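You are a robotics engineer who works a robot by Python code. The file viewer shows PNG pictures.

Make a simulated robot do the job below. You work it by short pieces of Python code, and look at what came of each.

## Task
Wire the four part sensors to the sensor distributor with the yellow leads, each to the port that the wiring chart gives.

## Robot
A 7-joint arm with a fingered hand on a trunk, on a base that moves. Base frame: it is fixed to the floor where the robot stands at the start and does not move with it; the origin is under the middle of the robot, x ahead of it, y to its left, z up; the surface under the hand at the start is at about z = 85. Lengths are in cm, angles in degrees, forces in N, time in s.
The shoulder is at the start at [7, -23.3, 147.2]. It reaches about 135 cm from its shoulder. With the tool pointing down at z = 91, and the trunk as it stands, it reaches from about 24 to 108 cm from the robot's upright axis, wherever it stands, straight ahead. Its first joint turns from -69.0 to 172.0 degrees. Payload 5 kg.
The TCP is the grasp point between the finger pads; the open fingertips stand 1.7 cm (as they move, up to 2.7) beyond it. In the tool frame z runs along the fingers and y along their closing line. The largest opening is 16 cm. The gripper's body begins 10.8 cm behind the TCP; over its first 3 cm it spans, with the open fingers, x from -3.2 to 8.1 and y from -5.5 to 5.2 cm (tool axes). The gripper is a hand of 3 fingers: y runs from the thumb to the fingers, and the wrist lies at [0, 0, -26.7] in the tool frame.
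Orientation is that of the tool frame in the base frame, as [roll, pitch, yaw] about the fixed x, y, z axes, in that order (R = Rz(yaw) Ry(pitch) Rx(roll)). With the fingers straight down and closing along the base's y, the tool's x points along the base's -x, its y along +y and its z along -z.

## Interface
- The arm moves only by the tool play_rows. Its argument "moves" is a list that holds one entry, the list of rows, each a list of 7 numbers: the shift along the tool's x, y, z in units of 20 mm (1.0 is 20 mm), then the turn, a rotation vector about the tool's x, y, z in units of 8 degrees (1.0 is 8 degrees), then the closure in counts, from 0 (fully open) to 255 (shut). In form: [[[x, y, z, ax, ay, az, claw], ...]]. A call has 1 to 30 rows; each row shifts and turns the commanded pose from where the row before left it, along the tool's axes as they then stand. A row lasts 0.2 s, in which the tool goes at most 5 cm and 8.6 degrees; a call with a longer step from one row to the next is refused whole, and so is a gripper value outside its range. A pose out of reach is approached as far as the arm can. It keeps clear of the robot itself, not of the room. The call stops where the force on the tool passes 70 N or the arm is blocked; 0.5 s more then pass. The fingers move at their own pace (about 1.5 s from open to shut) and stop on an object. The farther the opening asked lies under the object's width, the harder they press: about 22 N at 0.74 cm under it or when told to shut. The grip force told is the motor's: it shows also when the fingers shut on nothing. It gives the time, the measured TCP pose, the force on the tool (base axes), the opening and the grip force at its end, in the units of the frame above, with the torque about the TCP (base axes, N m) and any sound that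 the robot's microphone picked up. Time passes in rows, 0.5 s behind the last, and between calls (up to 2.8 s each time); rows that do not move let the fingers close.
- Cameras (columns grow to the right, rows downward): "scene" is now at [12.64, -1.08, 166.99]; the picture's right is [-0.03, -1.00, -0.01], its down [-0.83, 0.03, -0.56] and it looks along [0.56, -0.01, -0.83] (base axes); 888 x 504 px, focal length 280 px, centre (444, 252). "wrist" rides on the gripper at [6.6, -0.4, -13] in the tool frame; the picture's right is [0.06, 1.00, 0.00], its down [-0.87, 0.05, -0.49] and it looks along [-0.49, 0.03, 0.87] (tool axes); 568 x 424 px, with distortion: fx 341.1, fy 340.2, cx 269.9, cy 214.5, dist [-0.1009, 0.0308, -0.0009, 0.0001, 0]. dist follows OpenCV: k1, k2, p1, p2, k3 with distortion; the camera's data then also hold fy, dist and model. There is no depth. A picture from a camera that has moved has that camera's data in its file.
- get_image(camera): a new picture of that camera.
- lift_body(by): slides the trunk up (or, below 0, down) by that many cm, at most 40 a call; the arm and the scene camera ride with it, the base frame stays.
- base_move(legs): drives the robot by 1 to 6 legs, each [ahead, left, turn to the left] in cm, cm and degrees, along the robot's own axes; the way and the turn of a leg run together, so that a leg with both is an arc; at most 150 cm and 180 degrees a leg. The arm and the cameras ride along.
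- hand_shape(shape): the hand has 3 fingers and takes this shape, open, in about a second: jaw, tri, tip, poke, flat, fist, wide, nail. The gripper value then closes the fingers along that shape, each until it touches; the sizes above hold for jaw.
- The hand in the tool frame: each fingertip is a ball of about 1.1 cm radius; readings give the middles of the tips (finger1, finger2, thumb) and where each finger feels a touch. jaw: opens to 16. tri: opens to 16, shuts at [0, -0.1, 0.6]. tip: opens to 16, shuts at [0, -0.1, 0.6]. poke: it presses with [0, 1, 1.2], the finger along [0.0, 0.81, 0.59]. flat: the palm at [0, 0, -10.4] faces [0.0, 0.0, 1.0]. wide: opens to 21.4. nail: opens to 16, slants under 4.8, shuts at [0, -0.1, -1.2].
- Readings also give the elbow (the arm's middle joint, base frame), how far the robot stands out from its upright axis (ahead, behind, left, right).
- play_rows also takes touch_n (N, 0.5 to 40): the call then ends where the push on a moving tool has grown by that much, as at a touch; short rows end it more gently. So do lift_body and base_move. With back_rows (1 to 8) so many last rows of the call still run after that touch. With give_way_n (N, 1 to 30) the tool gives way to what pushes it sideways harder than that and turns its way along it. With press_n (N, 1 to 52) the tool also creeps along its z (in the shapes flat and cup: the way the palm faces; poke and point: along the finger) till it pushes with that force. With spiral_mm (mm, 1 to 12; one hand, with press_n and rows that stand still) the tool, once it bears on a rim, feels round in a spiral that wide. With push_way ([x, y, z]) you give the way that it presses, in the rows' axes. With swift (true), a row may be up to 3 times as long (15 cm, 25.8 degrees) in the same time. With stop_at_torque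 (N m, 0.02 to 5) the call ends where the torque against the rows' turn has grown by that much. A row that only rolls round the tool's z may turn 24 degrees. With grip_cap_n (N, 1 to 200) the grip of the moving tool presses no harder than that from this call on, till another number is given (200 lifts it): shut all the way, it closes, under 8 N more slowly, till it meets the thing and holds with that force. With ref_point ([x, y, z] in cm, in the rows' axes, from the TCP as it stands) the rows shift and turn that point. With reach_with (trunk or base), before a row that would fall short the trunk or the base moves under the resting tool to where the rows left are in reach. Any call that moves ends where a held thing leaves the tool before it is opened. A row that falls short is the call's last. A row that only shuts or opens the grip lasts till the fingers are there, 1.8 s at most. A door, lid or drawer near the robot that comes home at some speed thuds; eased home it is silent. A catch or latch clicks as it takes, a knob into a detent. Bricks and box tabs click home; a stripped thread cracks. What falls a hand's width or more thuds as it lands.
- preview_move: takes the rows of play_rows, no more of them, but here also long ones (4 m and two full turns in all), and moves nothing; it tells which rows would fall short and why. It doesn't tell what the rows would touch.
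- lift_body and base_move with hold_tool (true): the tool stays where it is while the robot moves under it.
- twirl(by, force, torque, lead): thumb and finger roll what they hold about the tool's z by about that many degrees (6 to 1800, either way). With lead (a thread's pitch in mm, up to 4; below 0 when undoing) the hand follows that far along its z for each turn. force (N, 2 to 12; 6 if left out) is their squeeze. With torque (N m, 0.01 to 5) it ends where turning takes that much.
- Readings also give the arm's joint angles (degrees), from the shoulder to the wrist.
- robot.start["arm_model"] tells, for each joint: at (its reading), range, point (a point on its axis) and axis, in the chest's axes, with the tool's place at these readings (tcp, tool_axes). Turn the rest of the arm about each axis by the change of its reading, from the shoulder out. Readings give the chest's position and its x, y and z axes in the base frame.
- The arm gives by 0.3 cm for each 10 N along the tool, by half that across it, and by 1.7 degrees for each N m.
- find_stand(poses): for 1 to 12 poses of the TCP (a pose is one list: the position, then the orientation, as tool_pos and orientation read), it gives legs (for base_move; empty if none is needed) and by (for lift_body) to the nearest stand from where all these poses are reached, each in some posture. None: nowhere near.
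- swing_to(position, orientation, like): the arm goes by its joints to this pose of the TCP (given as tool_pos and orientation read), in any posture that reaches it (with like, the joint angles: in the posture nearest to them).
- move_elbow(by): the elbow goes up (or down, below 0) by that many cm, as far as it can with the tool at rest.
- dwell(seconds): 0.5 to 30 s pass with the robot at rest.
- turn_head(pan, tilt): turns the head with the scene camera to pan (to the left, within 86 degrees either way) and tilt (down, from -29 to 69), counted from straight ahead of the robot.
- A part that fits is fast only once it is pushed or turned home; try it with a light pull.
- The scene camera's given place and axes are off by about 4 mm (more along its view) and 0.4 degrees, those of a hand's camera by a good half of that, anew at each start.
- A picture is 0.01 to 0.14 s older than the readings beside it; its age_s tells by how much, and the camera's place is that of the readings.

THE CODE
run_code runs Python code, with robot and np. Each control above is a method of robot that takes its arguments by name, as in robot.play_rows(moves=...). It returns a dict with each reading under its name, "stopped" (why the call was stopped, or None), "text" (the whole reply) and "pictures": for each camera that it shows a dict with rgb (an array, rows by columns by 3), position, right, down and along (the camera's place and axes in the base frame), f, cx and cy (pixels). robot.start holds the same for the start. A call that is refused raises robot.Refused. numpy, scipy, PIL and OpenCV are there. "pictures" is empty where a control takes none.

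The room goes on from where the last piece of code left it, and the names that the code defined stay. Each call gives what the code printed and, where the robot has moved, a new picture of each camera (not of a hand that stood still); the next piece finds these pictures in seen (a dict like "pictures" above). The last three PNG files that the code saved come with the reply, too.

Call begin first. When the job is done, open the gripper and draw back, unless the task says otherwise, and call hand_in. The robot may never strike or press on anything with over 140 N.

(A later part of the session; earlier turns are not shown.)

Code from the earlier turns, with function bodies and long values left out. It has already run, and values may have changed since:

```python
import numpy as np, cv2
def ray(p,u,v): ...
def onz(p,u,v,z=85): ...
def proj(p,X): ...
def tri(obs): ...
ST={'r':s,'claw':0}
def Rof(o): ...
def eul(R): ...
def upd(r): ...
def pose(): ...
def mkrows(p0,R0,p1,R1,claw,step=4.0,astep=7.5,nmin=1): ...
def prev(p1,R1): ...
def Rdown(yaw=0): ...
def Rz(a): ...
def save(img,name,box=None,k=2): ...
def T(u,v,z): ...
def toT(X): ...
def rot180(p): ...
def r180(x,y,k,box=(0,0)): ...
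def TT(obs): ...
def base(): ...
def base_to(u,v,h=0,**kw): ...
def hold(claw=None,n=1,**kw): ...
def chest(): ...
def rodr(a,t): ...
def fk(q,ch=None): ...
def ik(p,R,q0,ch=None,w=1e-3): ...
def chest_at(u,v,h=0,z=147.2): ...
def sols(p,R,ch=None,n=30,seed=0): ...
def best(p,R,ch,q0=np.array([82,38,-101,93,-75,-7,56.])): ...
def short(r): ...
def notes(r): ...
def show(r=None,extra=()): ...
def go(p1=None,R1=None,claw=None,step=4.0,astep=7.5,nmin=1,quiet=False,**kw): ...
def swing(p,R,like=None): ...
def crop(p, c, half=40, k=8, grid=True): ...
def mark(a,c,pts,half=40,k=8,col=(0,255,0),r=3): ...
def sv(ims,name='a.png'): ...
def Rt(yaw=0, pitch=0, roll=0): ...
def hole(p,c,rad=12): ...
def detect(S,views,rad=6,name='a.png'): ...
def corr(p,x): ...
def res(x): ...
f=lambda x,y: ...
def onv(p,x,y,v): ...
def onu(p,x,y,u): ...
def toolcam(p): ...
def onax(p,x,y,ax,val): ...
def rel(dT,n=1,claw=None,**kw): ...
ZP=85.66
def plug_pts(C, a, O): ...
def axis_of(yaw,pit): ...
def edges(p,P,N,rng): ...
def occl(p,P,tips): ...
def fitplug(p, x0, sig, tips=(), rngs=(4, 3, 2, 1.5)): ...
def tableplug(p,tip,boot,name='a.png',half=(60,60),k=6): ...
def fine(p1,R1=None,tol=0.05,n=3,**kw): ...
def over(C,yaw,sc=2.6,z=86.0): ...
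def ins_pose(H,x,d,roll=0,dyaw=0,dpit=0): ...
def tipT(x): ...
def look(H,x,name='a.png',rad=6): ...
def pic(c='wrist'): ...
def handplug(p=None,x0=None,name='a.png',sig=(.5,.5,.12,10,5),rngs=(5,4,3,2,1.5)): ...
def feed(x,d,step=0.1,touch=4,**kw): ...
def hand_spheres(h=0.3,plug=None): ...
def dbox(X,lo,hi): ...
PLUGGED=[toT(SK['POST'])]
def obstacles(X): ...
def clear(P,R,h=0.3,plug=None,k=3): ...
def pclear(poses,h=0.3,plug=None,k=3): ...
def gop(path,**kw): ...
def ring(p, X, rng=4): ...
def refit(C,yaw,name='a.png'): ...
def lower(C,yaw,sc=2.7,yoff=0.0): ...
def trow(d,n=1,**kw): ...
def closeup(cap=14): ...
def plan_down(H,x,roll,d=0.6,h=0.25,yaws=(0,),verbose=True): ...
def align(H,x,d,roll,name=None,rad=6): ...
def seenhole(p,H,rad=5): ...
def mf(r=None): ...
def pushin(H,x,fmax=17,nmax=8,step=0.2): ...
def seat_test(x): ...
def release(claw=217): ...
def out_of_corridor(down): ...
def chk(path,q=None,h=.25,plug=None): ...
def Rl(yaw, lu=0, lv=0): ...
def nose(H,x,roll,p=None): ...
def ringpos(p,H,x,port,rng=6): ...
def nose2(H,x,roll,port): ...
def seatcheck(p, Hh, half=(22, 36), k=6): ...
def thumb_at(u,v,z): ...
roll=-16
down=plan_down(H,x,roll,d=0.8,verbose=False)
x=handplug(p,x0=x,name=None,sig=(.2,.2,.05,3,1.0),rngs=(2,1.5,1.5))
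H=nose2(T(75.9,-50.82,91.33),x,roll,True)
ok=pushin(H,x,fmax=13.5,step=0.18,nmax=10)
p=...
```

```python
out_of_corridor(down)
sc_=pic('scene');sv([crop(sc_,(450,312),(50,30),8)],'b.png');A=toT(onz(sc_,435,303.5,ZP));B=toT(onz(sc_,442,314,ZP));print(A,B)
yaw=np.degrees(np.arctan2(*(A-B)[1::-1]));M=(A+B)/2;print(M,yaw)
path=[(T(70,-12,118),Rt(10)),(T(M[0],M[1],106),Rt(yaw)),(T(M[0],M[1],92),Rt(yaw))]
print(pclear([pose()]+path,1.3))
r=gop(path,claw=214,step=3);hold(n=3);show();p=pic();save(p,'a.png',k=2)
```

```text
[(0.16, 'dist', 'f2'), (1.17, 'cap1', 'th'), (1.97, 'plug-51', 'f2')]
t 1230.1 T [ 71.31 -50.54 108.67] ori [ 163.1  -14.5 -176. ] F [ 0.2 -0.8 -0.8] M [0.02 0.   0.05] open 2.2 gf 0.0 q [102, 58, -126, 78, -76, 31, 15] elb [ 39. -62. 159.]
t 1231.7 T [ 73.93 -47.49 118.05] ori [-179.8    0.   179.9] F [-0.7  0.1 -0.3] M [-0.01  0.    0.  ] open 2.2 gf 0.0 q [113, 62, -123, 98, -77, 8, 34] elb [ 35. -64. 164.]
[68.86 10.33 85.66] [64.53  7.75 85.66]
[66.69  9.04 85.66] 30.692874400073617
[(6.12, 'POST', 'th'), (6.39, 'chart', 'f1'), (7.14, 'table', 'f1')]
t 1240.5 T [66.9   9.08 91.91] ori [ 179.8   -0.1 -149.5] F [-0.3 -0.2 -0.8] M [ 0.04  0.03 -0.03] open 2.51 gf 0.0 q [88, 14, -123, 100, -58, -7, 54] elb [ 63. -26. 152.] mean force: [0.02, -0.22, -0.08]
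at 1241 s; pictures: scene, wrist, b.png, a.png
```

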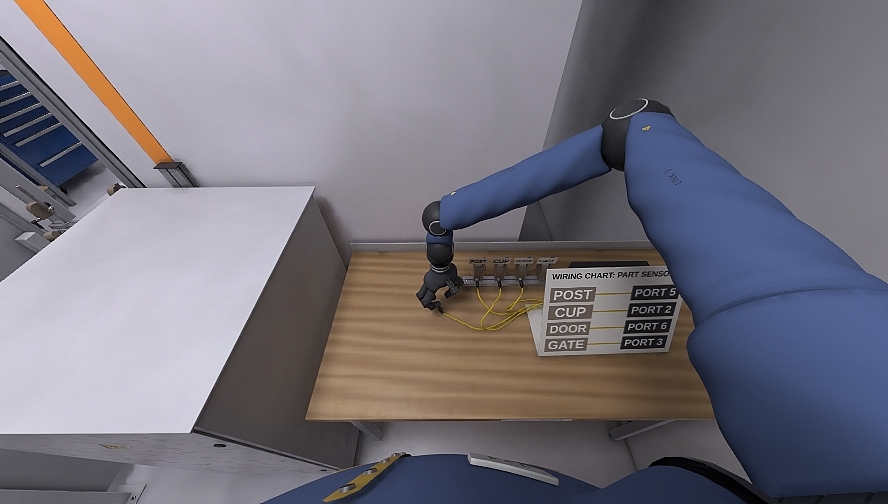

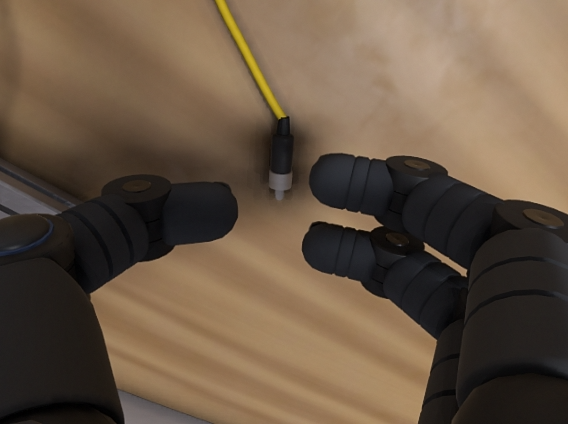

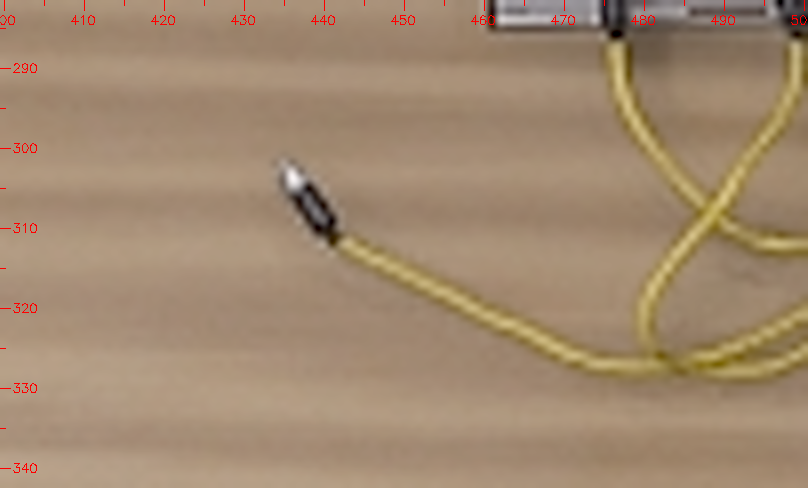

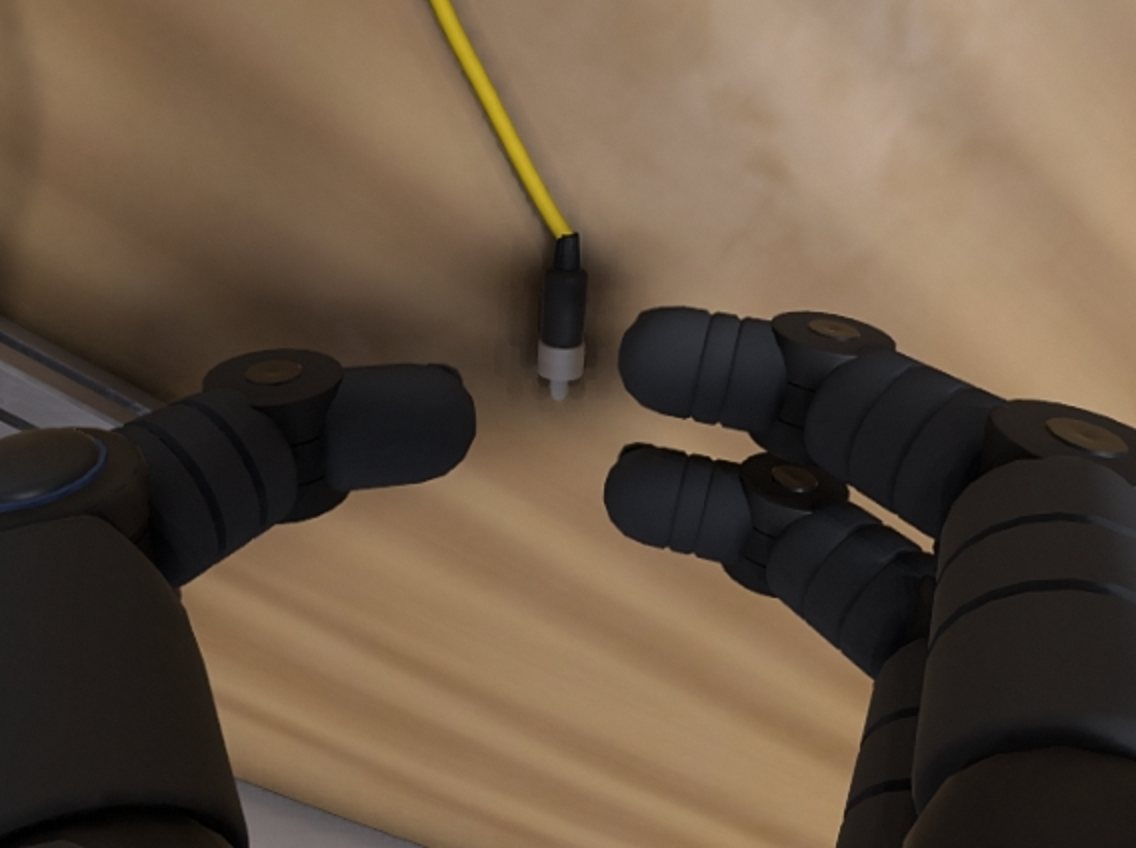

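```python
C,yaw=tableplug(p,(279,201),(284,117),None)
C,yaw=lower(C,yaw,2.62,0.15)
pp=pic();P,R=pp['pose'];ct=R.T@(T(*C)-P);print(ct)
if -2.76<ct[0]<-2.42 and abs(ct[1]+0.15)<0.3 and not ST['r']['stopped']:
    x=closeup()
    H=T(75.98,-28.25,91.25);xg=x+[-.05,-.03,-.08,.5,-5.5]
    print('in',clear(*ins_pose(H,xg,-1.0,0),0.2,None,4))
    down=plan_down(H,xg,0,d=0.9);chk(down[:4],plug=x)
```

```text
plug collar [68.29 10.67 85.67] yaw 31.5 err 0.17 len 5.32
plug [68.41 10.69 85.71] 31.4 err 0.21 in tool [-2.69 -0.48  0.38]
t 1248.6 T [66.28  9.2  85.1 ] ori [ 179.5    0.  -148.5] F [-0.4  0.2  0.9] M [-0.01 -0.03 -0.02] open 2.51 gf 0.1 q [84, 13, -125, 96, -54, -10, 50] elb [ 63. -25. 147.] mean force: [0.08, -0.08, -0.14]
t 1250.1 T [66.11  9.2  84.81] ori [ 179.5    0.  -148.5] F [ 0.4 -0.1  0.2] M [-0.03 -0.01 -0.01] open 2.51 gf 0.1 q [83, 13, -125, 96, -54, -10, 50] elb [ 63. -25. 146.] mean force: [-0.21, 0.56, 0.0] touch: [-, -, [0.02, -2.53, -0.1]]
plug [68.36 10.73 85.73] 31.5 err 0.2 in tool [-2.62  0.02 -0.84]
[-2.62  0.02 -0.84]
t 1253.1 T [66.28  9.35 84.92] ori [ 179.5    0.  -148.5] F [-0.5  0.3  3. ] M [ 0.    0.01 -0.04] open 0.47 gf 14.1 q [83, 13, -125, 96, -54, -10, 50] elb [ 63. -25. 146.] mean force: [-0.33, -0.06, 2.76] touch: [[1.49, 0.37, -0.78], [-1.61, 0.42, -1.04], [-0.13, -0.71, -0.95]]
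fingertips [[1.5, 1.03, -1.21], [-1.51, 1.12, -1.14], [0.04, -1.65, -1.4]]
t 1255.0 T [66.1   9.35 87.65] ori [ 179.5    0.  -148.5] F [0.1 0.3 0. ] M [ 0.01 -0.01 -0.01] open 0.43 gf 13.4 q [85, 14, -123, 98, -56, -10, 51] elb [ 63. -26. 148.] mean force: [0.14, -0.43, -0.44] touch: [[1.44, 0.28, -0.82], [-1.65, 0.41, -1.03], [-0.1, -0.6, -1.02]]
fingertips [[1.5, 1.03, -1.21], [-1.51, 1.12, -1.14], [0.02, -1.57, -1.27]]
in hand [ -2.54  -0.48  -0.89 185.3    0.74] tip [-3.53 -0.57 -0.88] err 0.08
in [(0.12, 'GATE', 'blk'), (0.15, 'DOOR', 'f2'), (2.29, 'plug-20', 'f2'), (3.55, 'rail', 'f2')]
1.2 [ 1.13 70.25 -4.    0.  ]
3 [  1.73  70.25 -12.     0.  ]
5.5 [  2.06  69.25 -22.     0.  ]
8 [  2.09  69.25 -22.     0.  ]
12 [  2.13  69.25 -14.     0.  ]
18 [  2.14  69.75 -10.     0.  ]
[(0.35, 'GATE', 'blk'), (1.18, 'chart', 'cam'), (1.87, 'DOOR', 'f2'), (2.08, 'gus-30', 'cam')]
   [ 70. -28. 108.] 16 [ 107.   43. -131.  100.  -68.   19.   46.] [ 50. -52. 165.]
   [ 69. -28. 102.] 16 [ 101.   41. -131.   95.  -68.   20.   44.] [ 52. -50. 160.]
   [ 69. -28.  98.] 14 [  96.   35. -133.   85.  -70.   28.   39.] [ 56. -46. 157.]
   [ 69. -28.  96.] 15 [  94.   35. -132.   84.  -69.   27.   38.] [ 56. -45. 155.]
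[(2.11, 'chart', 'f1'), (2.2, 'DOOR', 'f2'), (2.32, 'plug-4', 'th')]
at 1255 s; pictures: scene, wrist, a.png
```

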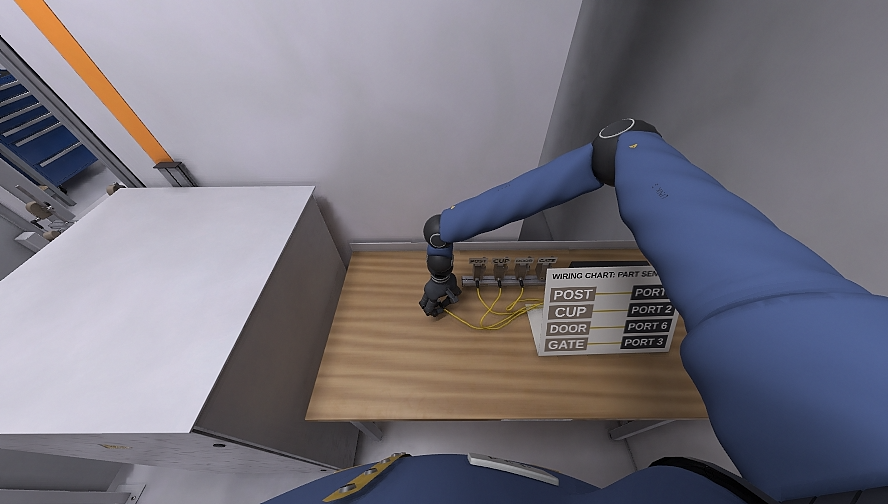

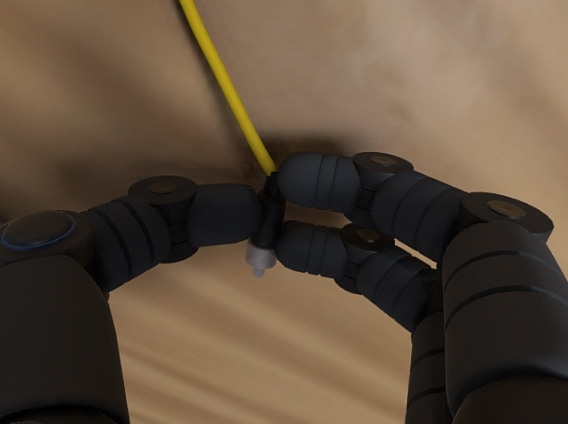

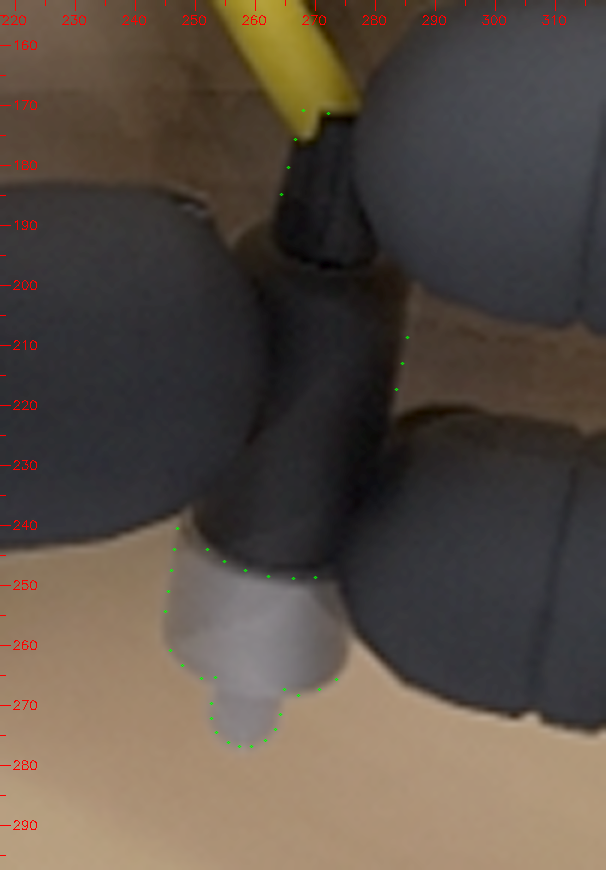

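```python
import inspect
print(show if 'show' in globals() else None)
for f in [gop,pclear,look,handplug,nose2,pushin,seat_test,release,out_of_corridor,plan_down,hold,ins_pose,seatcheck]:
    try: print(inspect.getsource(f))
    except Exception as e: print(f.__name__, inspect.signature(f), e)
print(pose())
for P,R in down: print(np.round(toT(P),2))
```

```text
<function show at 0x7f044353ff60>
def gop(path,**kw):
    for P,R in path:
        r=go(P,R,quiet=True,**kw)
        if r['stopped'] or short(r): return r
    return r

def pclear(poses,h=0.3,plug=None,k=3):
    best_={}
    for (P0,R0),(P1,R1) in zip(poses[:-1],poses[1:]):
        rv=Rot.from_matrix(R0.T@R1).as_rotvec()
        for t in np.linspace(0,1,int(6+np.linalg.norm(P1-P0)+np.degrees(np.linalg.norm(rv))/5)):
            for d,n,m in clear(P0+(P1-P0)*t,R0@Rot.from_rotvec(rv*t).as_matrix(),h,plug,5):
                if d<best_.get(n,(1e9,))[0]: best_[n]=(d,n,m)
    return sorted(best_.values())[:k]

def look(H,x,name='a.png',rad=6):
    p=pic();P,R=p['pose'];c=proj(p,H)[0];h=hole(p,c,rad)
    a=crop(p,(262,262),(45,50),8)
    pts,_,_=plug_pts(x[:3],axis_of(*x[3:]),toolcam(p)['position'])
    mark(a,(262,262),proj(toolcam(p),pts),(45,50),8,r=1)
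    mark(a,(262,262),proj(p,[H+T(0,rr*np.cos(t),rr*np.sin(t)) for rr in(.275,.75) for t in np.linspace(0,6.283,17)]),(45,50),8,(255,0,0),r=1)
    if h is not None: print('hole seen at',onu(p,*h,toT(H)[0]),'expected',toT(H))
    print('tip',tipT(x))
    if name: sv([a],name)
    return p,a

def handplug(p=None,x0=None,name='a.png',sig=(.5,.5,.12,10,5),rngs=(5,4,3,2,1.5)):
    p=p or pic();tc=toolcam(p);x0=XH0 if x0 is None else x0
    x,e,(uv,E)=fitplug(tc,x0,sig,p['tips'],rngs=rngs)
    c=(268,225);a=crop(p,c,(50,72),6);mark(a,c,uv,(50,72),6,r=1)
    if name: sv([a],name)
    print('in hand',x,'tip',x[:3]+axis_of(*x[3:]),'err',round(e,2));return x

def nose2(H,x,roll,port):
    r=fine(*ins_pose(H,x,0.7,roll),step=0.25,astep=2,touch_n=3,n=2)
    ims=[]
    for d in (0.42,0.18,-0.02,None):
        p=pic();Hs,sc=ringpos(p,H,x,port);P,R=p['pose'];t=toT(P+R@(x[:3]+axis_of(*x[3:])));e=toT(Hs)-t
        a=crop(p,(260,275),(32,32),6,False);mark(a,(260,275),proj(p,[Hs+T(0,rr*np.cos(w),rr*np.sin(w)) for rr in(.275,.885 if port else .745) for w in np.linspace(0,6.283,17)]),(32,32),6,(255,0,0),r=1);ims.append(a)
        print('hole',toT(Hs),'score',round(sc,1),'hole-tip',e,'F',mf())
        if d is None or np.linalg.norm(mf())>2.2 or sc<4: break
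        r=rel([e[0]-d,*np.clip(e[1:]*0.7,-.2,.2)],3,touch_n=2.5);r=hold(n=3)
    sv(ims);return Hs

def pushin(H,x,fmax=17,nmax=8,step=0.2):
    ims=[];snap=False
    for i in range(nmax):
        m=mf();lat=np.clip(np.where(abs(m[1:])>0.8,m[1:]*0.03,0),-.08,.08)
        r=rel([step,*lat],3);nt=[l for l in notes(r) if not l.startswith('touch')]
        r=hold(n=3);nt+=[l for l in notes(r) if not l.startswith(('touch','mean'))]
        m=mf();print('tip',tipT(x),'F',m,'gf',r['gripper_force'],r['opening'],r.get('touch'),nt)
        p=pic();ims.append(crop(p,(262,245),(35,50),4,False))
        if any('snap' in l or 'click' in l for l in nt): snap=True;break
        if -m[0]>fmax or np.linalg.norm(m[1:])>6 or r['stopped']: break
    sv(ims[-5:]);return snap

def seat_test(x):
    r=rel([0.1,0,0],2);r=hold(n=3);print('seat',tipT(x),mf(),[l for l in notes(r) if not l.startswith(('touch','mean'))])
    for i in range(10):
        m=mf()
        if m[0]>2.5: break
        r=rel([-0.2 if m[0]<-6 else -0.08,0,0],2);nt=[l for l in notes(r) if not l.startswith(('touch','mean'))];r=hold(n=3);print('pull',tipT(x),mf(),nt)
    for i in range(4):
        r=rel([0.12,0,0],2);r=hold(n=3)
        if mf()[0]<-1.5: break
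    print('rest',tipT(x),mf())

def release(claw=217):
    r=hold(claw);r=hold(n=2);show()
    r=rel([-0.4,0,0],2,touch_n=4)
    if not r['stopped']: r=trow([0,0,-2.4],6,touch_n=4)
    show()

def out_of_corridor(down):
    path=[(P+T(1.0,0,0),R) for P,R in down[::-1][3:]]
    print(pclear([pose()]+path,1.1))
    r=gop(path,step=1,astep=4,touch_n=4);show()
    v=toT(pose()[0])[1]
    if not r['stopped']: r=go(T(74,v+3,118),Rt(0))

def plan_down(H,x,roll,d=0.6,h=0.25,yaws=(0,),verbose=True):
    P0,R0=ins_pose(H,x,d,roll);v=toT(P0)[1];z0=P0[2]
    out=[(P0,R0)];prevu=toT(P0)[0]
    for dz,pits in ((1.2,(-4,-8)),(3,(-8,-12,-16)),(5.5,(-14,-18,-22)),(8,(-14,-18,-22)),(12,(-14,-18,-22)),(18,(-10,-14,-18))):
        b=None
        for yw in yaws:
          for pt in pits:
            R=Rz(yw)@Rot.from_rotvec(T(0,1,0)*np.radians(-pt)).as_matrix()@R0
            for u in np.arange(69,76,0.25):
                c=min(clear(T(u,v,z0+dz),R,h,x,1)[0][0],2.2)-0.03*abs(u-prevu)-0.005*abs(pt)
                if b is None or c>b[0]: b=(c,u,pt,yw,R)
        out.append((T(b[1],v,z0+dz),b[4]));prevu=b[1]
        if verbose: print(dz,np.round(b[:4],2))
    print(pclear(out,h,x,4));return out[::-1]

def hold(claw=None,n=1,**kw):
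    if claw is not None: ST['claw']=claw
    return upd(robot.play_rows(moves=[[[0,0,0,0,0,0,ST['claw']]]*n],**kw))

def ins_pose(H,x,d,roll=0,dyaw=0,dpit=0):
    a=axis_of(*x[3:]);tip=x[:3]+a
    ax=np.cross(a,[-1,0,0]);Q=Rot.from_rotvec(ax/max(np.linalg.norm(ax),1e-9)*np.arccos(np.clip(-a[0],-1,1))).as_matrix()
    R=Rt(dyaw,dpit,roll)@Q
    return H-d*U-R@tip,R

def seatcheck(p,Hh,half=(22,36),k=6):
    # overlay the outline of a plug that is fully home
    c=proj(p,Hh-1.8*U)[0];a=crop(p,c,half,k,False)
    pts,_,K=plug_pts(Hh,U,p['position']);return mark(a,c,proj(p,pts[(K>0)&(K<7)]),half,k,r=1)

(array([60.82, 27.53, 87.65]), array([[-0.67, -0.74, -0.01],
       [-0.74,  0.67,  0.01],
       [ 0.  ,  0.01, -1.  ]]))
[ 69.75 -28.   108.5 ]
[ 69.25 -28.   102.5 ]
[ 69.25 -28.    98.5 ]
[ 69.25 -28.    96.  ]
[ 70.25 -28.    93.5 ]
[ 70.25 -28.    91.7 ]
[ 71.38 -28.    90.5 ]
at 1255 s; pictures: none, as the robot has not moved
```

```python
path=[(T(62,4,100),Rt(20)),(T(63,-8,112),Rt(10)),(T(70,-14,114),Rt(0,-5)),(T(71,-24,113),down[0][1]),down[0]]
print(pclear([pose()]+path,.25,x,5))
```

```text
[(2.23, 'chart', 'f1'), (2.8, 'table', 'f1'), (6.08, 'plug-4', 'th'), (7.35, 'gus-30', 'f1'), (7.78, 'GATE', 'pin')]
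at 1255 s; pictures: none, as the robot has not moved
```

```python
path=[(T(62,4,100),Rt(20)),(T(65,-6,112),Rt(10)),(T(72,-14,115),Rt(0,-5)),(T(72,-25,114),down[0][1]),down[0]]
pp=[pose()]+path
for a,b in zip(pp[:-1],pp[1:]): print(pclear([a,b],.25,x,3))
r=gop(path[:2],step=1.2,astep=3,touch_n=4);show()
p=pic('scene');save(p['rgb'],'s.png') if False else None
```

```text
[(2.8, 'table', 'f1'), (6.08, 'plug-4', 'th'), (7.84, 'POST', 'th')]
[(9.06, 'chart', 'th'), (11.31, 'POST', 'pin'), (12.23, 'plug-4', 'th')]
[(7.37, 'chart', 'th'), (13.5, 'CUP', 'pin'), (13.68, 'POST', 'pin')]
[(4.87, 'chart', 'f1'), (10.73, 'back', 'wrist'), (12.05, 'gus-30', 'f1')]
[(2.23, 'chart', 'f1'), (7.35, 'gus-30', 'f1'), (7.78, 'GATE', 'pin')]
t 1267.8 T [ 65.09  -5.83 111.88] ori [-179.7    0.1 -169.8] F [-0.3  0.8  0.2] M [ 0.01 -0.01 -0.01] open 0.16 gf 13.8 q [104, 33, -116, 120, -69, 1, 73] elb [ 56. -44. 164.] touch: [[1.41, 0.33, -0.33], [-1.61, 0.34, -0.71], [-0.41, -0.75, -0.53]]
at 1268 s; pictures: scene, wrist
```

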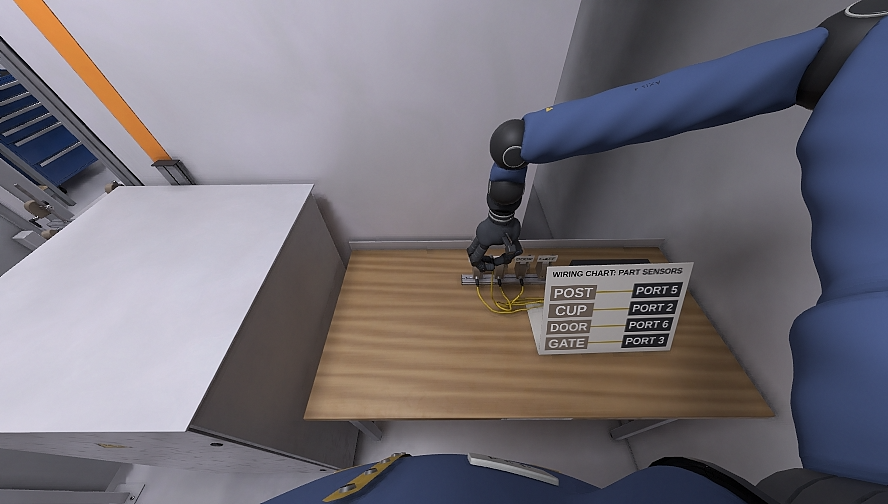

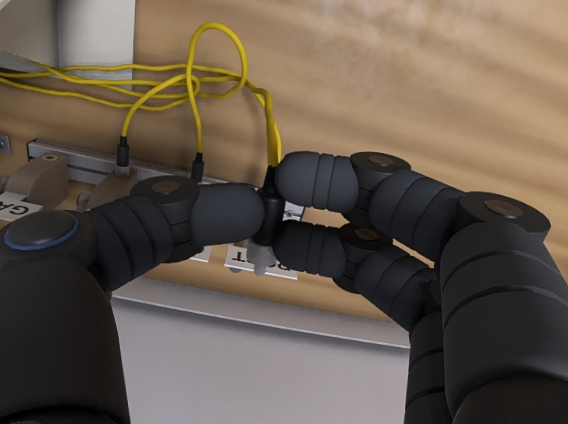

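```python
r=gop(path[2:],step=1.0,astep=3,touch_n=4);show()
p=pic();x1=handplug(p,x0=xg,sig=(.3,.3,.06,4,4),rngs=(2,2,1.5,1.5))
```

```text
t 1280.6 T [ 69.83 -27.95 108.47] ori [ 178.7  -14.7 -174.2] F [-0.  -1.1 -0.9] M [0.01 0.01 0.  ] open 0.0 gf 14.4 q [104, 45, -125, 100, -73, 17, 46] elb [ 49. -53. 163.] touch: [[1.42, 0.3, -0.27], [-1.49, 0.47, -0.64], [-0.37, -0.66, -0.47]]
in hand [ -2.46  -0.52  -0.97 185.14  -6.32] tip [-3.44 -0.6  -1.08] err 0.31
at 1281 s; pictures: scene, wrist, a.png
```

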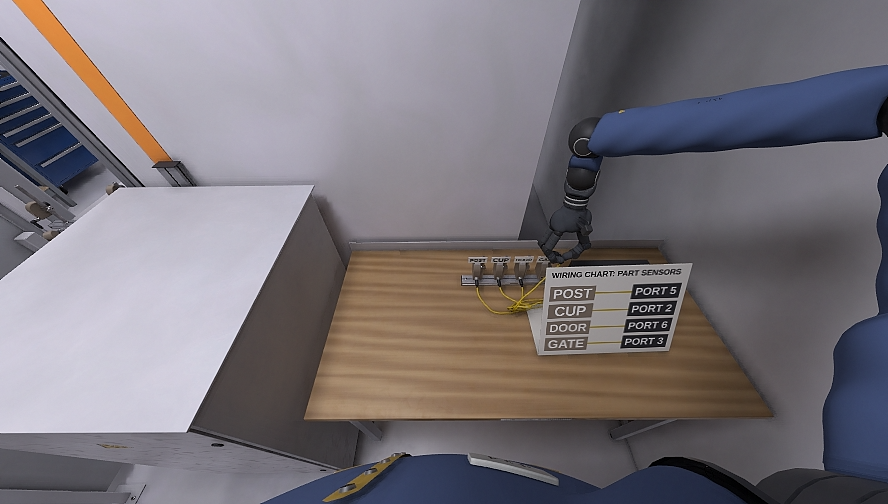

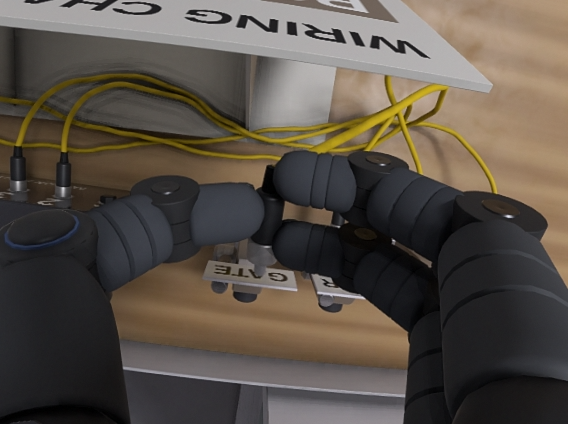

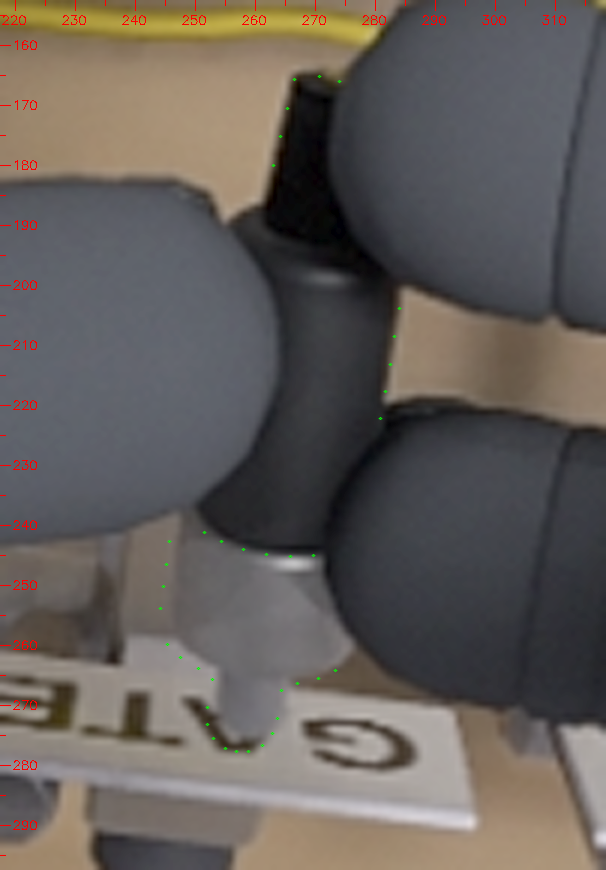

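```python
r=gop(down[1:],step=0.7,astep=3,touch_n=3);r=hold(n=3);show()
p,a=look(H,x1,name=None)
x=handplug(p,x0=xg,sig=(.3,.3,.06,4,2),rngs=(2,2,1.5,1.5),name='b.png')
p,a=look(H,x)
```

```text
t 1292.5 T [ 71.48 -27.8   90.7 ] ori [ 179.4   -4.5 -174.3] F [-0.9 -0.5 -0.1] M [ 0.06 -0.01  0.03] open 0.0 gf 13.9 q [88, 44, -124, 95, -58, -1, 44] elb [ 50. -53. 152.] mean force: [-0.11, 0.03, -0.16] touch: [[1.27, 0.18, -0.13], [-1.54, 0.41, -0.75], [-0.34, -0.7, -0.49]]
hole seen at [ 75.98 -27.97  91.16] expected [ 75.98 -28.25  91.25]
tip [ 75.04 -28.06  91.5 ]
in hand [ -2.43  -0.48  -0.99 184.06  -5.43] tip [-3.42 -0.55 -1.08] err 0.23
hole seen at [ 75.98 -27.97  91.16] expected [ 75.98 -28.25  91.25]
tip [ 75.01 -28.01  91.5 ]
at 1293 s; pictures: scene, wrist, b.png, a.png
```

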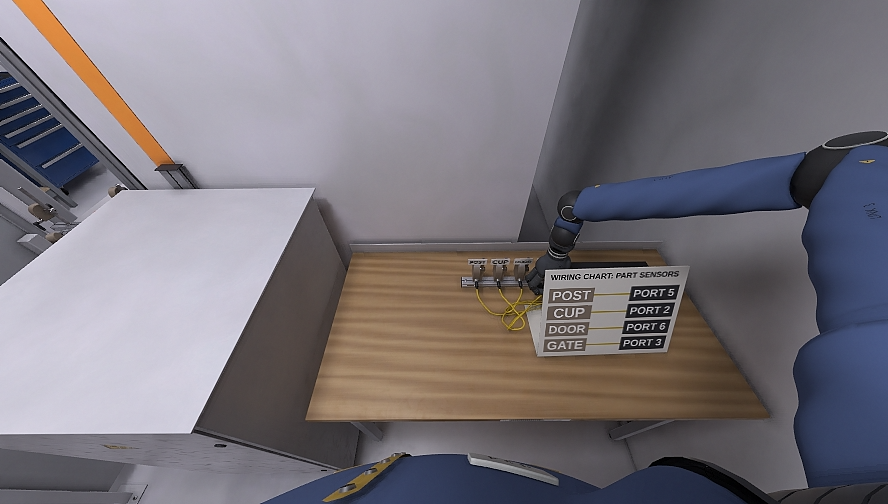

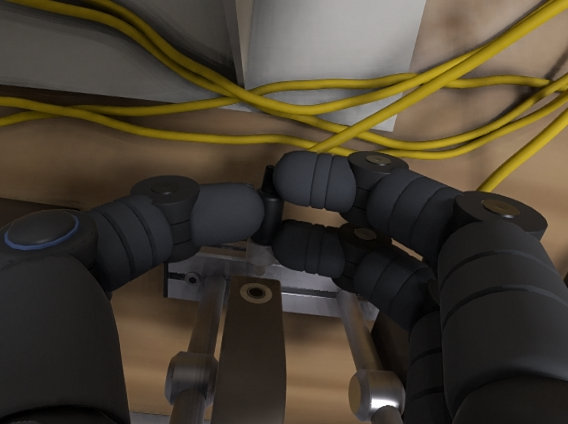

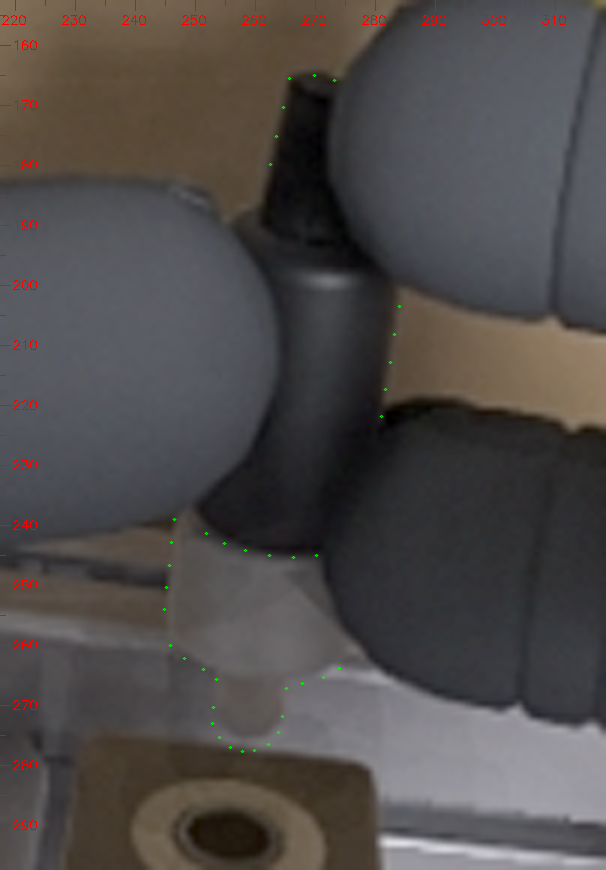

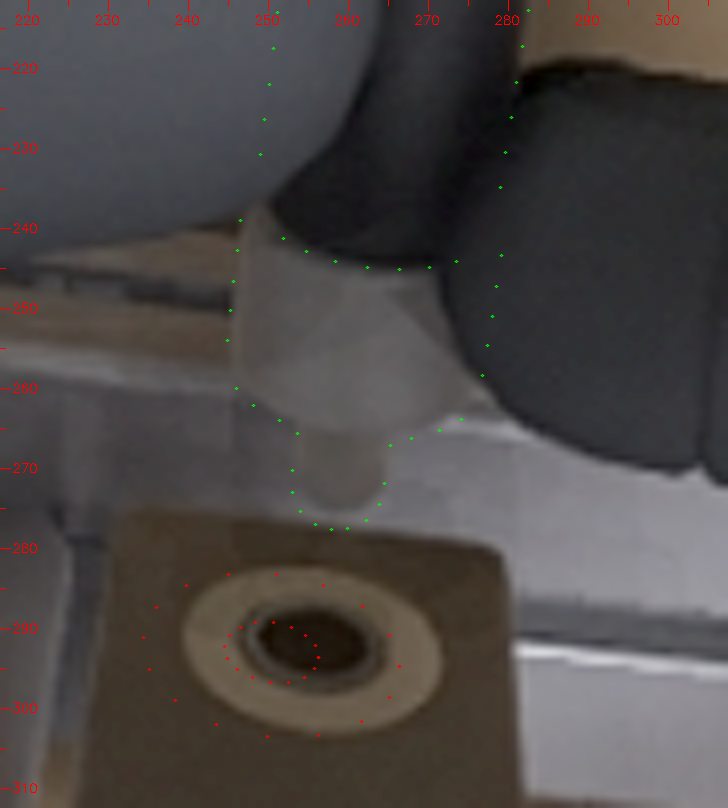

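```python
H=T(75.98,-27.97,91.2)
H=nose2(H,x,0,False)
```

```text
hole [ 75.98 -28.08  91.24] score 15.0 hole-tip [ 0.78 -0.09 -0.01] F [-0.16  0.71 -0.26]
hole [ 75.98 -28.01  91.15] score 15.0 hole-tip [ 0.43 -0.08 -0.04] F [-0.38  0.4  -0.08]
hole [ 75.98 -27.98  91.1 ] score 15.0 hole-tip [ 0.2  -0.01 -0.08] F [-0.34  0.42 -0.15]
hole [ 75.98 -27.98  91.11] score 15.0 hole-tip [ 0.19 -0.02 -0.04] F [-1.15  0.23 -0.2 ]
at 1300 s; pictures: scene, wrist, a.png
```

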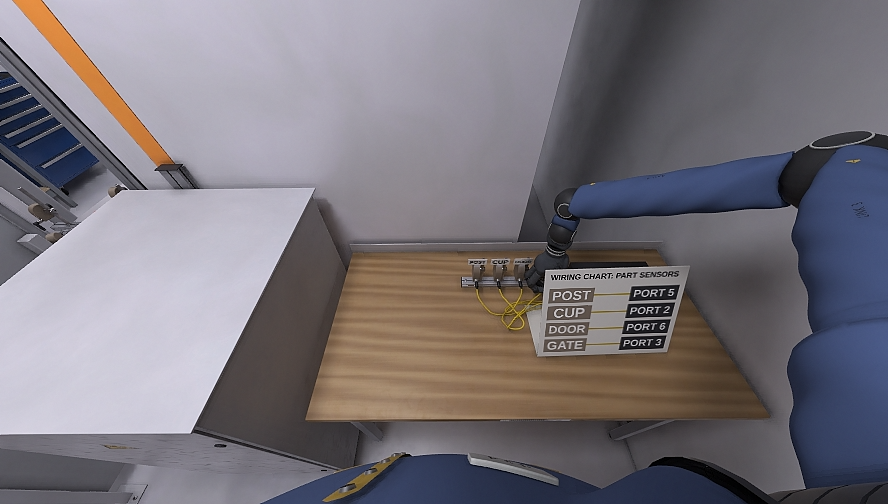

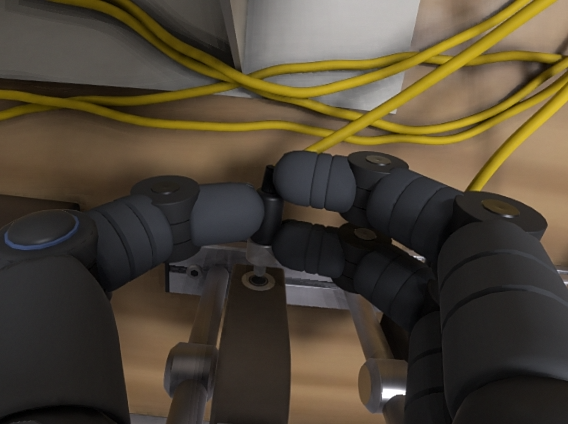

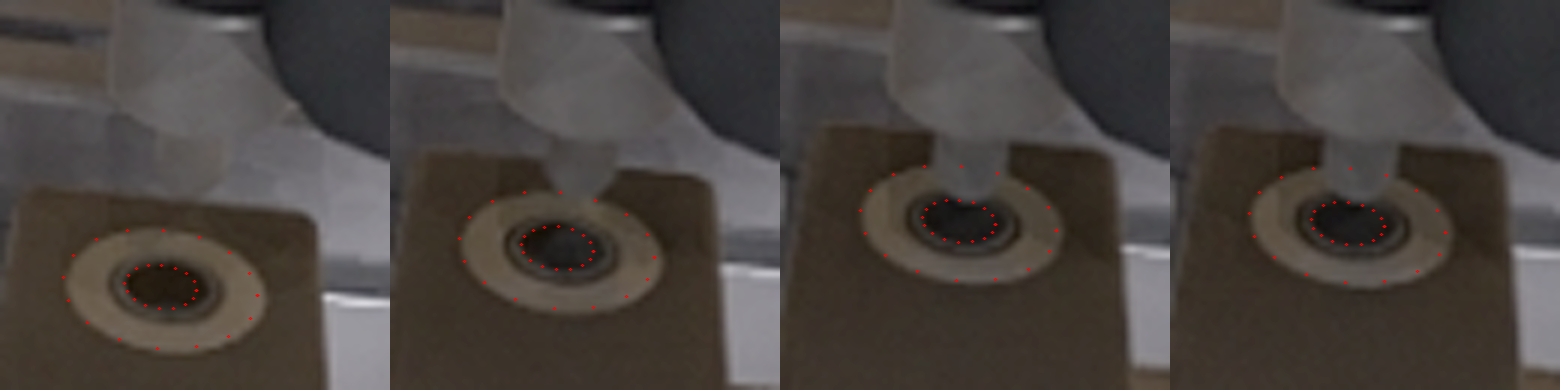

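```python
r=hold(n=4);show()
p,a=look(H,x,name=None)
b=crop(p,(262,262),(45,50),8)
sv([a,b])
```

```text
t 1301.3 T [ 72.26 -27.76  90.48] ori [ 179.9   -5.5 -176.2] F [-0.7  0.2 -0.1] M [-0.01 -0.05 -0.01] open 0.0 gf 13.8 q [88, 43, -124, 93, -59, 0, 46] elb [ 51. -52. 151.] mean force: [-0.96, -0.18, -0.12] touch: [[1.28, 0.23, -0.25], [-1.54, 0.29, -0.7], [-0.4, -0.66, -0.46]]
hole seen at [ 75.98 -27.95  91.14] expected [ 75.98 -27.98  91.11]
tip [ 75.8  -28.08  91.23]
at 1301 s; pictures: scene, wrist, a.png
```

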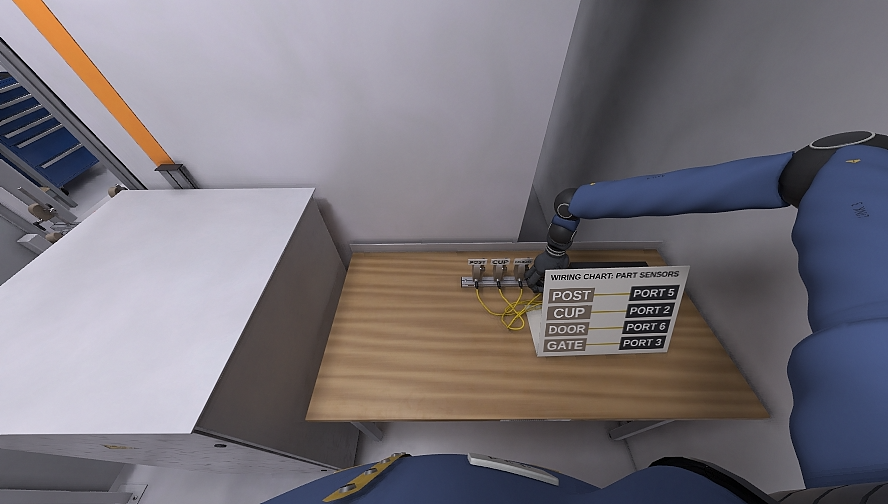

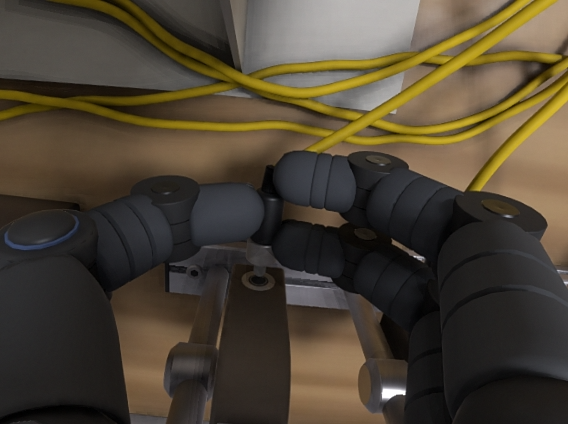

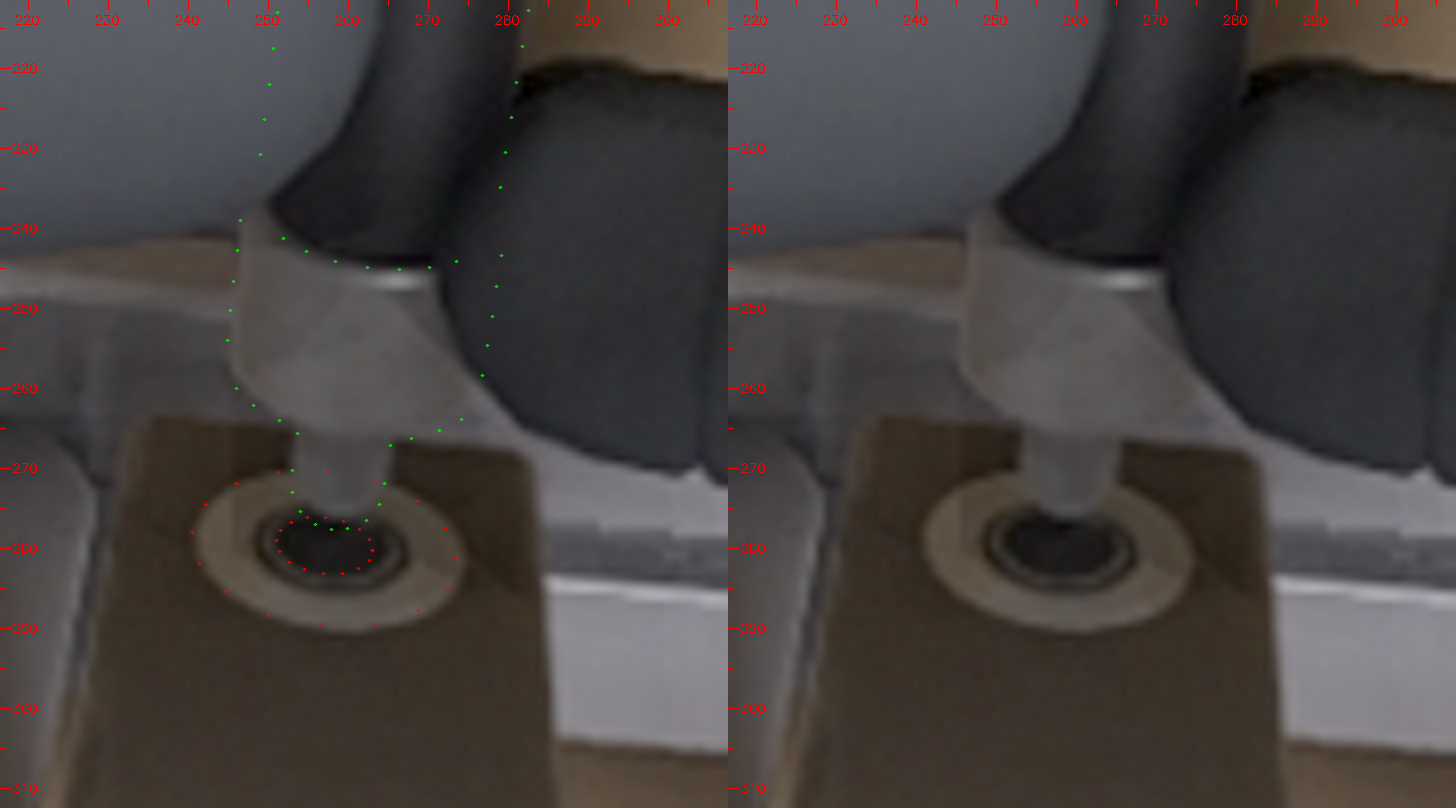

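```python
print(clear(*pose(),0.25,None,4))
ok=pushin(H,x,fmax=4.5,step=0.15,nmax=4)
```

```text
[(0.04, 'GATE', 'blk'), (0.73, 'DOOR', 'f2'), (2.05, 'plug-20', 'f2'), (2.9, 'chart', 'cam')]
tip [ 75.81 -28.08  91.23] F [-2.8   0.17 -0.11] gf 14.0 0.0 [[1.24, 0.23, -0.18], [-1.5, 0.28, -0.67], [-0.44, -0.66, -0.37]] []
tip [ 75.82 -28.26  91.17] F [-8.34  0.3   0.38] gf 14.6 0.0 [[1.08, 0.23, -0.06], [-1.44, 0.34, -0.68], [-0.4, -0.78, -0.39]] []
at 1304 s; pictures: scene, wrist, a.png
```

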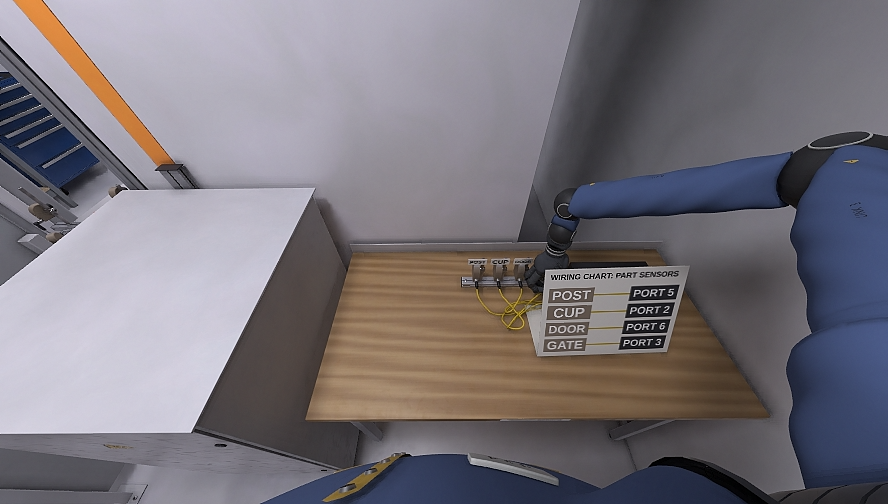

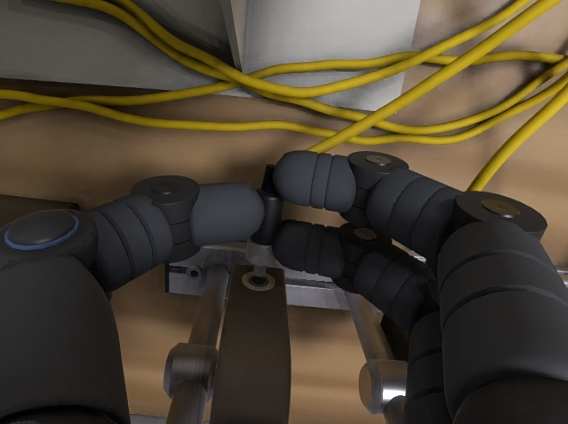

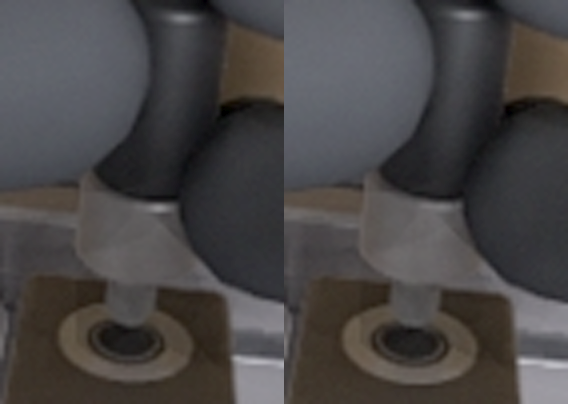

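```python
r=hold(n=4);show();print(r['text'][:900])
p8=pic()
r=rel([-0.3,0,0],3);r=hold(n=3);show()
r=rel([-0.3,0,0],3);r=hold(n=3);show()
p=pic()
sv([crop(p8,(262,262),(45,50),8),crop(p,(262,262),(45,50),8)])
```

```text
t 1305.2 T [ 72.28 -27.94  90.43] ori [ 179.9   -5.6 -176.2] F [-8.2  0.4  0.9] M [ 0.06 -0.04  0.05] open 0.0 gf 13.4 q [88, 43, -124, 93, -59, 0, 46] elb [ 51. -52. 151.] mean force: [-8.18, -2.09, 0.83] touch: [[0.98, 0.19, -0.1], [-1.49, 0.37, -0.67], [-0.35, -0.71, -0.37]]
t: 1305.2
tool_pos: [77.22, -6.53, 90.43]
orientation: [179.9, -5.6, -159.9]
wrist_force: [-8.0, -1.9, 0.9]
mean force: [-8.18, -2.09, 0.83]
moment: [0.07, -0.02, 0.05]
opening: 0.0
gripper_force: 13.4
shape: nail
fingertips: [[1.52, 0.98, -1.12], [-1.56, 1.09, -1.17], [0.02, -1.5, -1.19]]
touch: [[0.98, 0.19, -0.1], [-1.49, 0.37, -0.67], [-0.35, -0.71, -0.37]]
joint angles: [87.7, 43.0, -123.7, 93.0, -58.7, 0.3, 45.5]
elbow: [63.67, -35.25, 151.33]
joints allow a turn about the tool's z of: [130.0, -220.0]
trunk travel left (down, up): [-94.3, -0.3]
robot x, y, heading: [-1.52, 7.67, 15.8]
stands out: [82.0, 28.0, 28.0, 70.1]
chest position: [-0.46, 7.12, 155.27]
chest axes: [[0.9606, 0.2779, -0.0039], [-0.2779, 0.9606, 0.0045], [0.005, -0.0032, 1.0]]
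head pan, tilt: [-0.1, 48.1]
t 1306.8 T [ 72.21 -27.8   90.28] ori [ 179.9   -5.5 -176.2] F [-0.2  0.4  0.2] M [-0.    0.02  0.01] open 0.0 gf 14.5 q [88, 43, -124, 93, -59, 0, 46] elb [ 51. -52. 151.] mean force: [0.07, 0.2, -0.08] touch: [[1.19, 0.21, -0.24], [-1.52, 0.37, -0.6], [-0.45, -0.65, -0.52]]
t 1308.4 T [ 72.02 -27.78  90.54] ori [ 179.9   -5.5 -176.2] F [0.4 0.1 0.3] M [-0.01  0.   -0.05] open 0.0 gf 14.4 q [88, 44, -124, 94, -59, 0, 46] elb [ 50. -52. 151.] mean force: [0.01, -0.17, -0.09] touch: [[1.11, 0.18, -0.24], [-1.53, 0.34, -0.54], [-0.34, -0.71, -0.36]]
at 1308 s; pictures: scene, wrist, a.png
```

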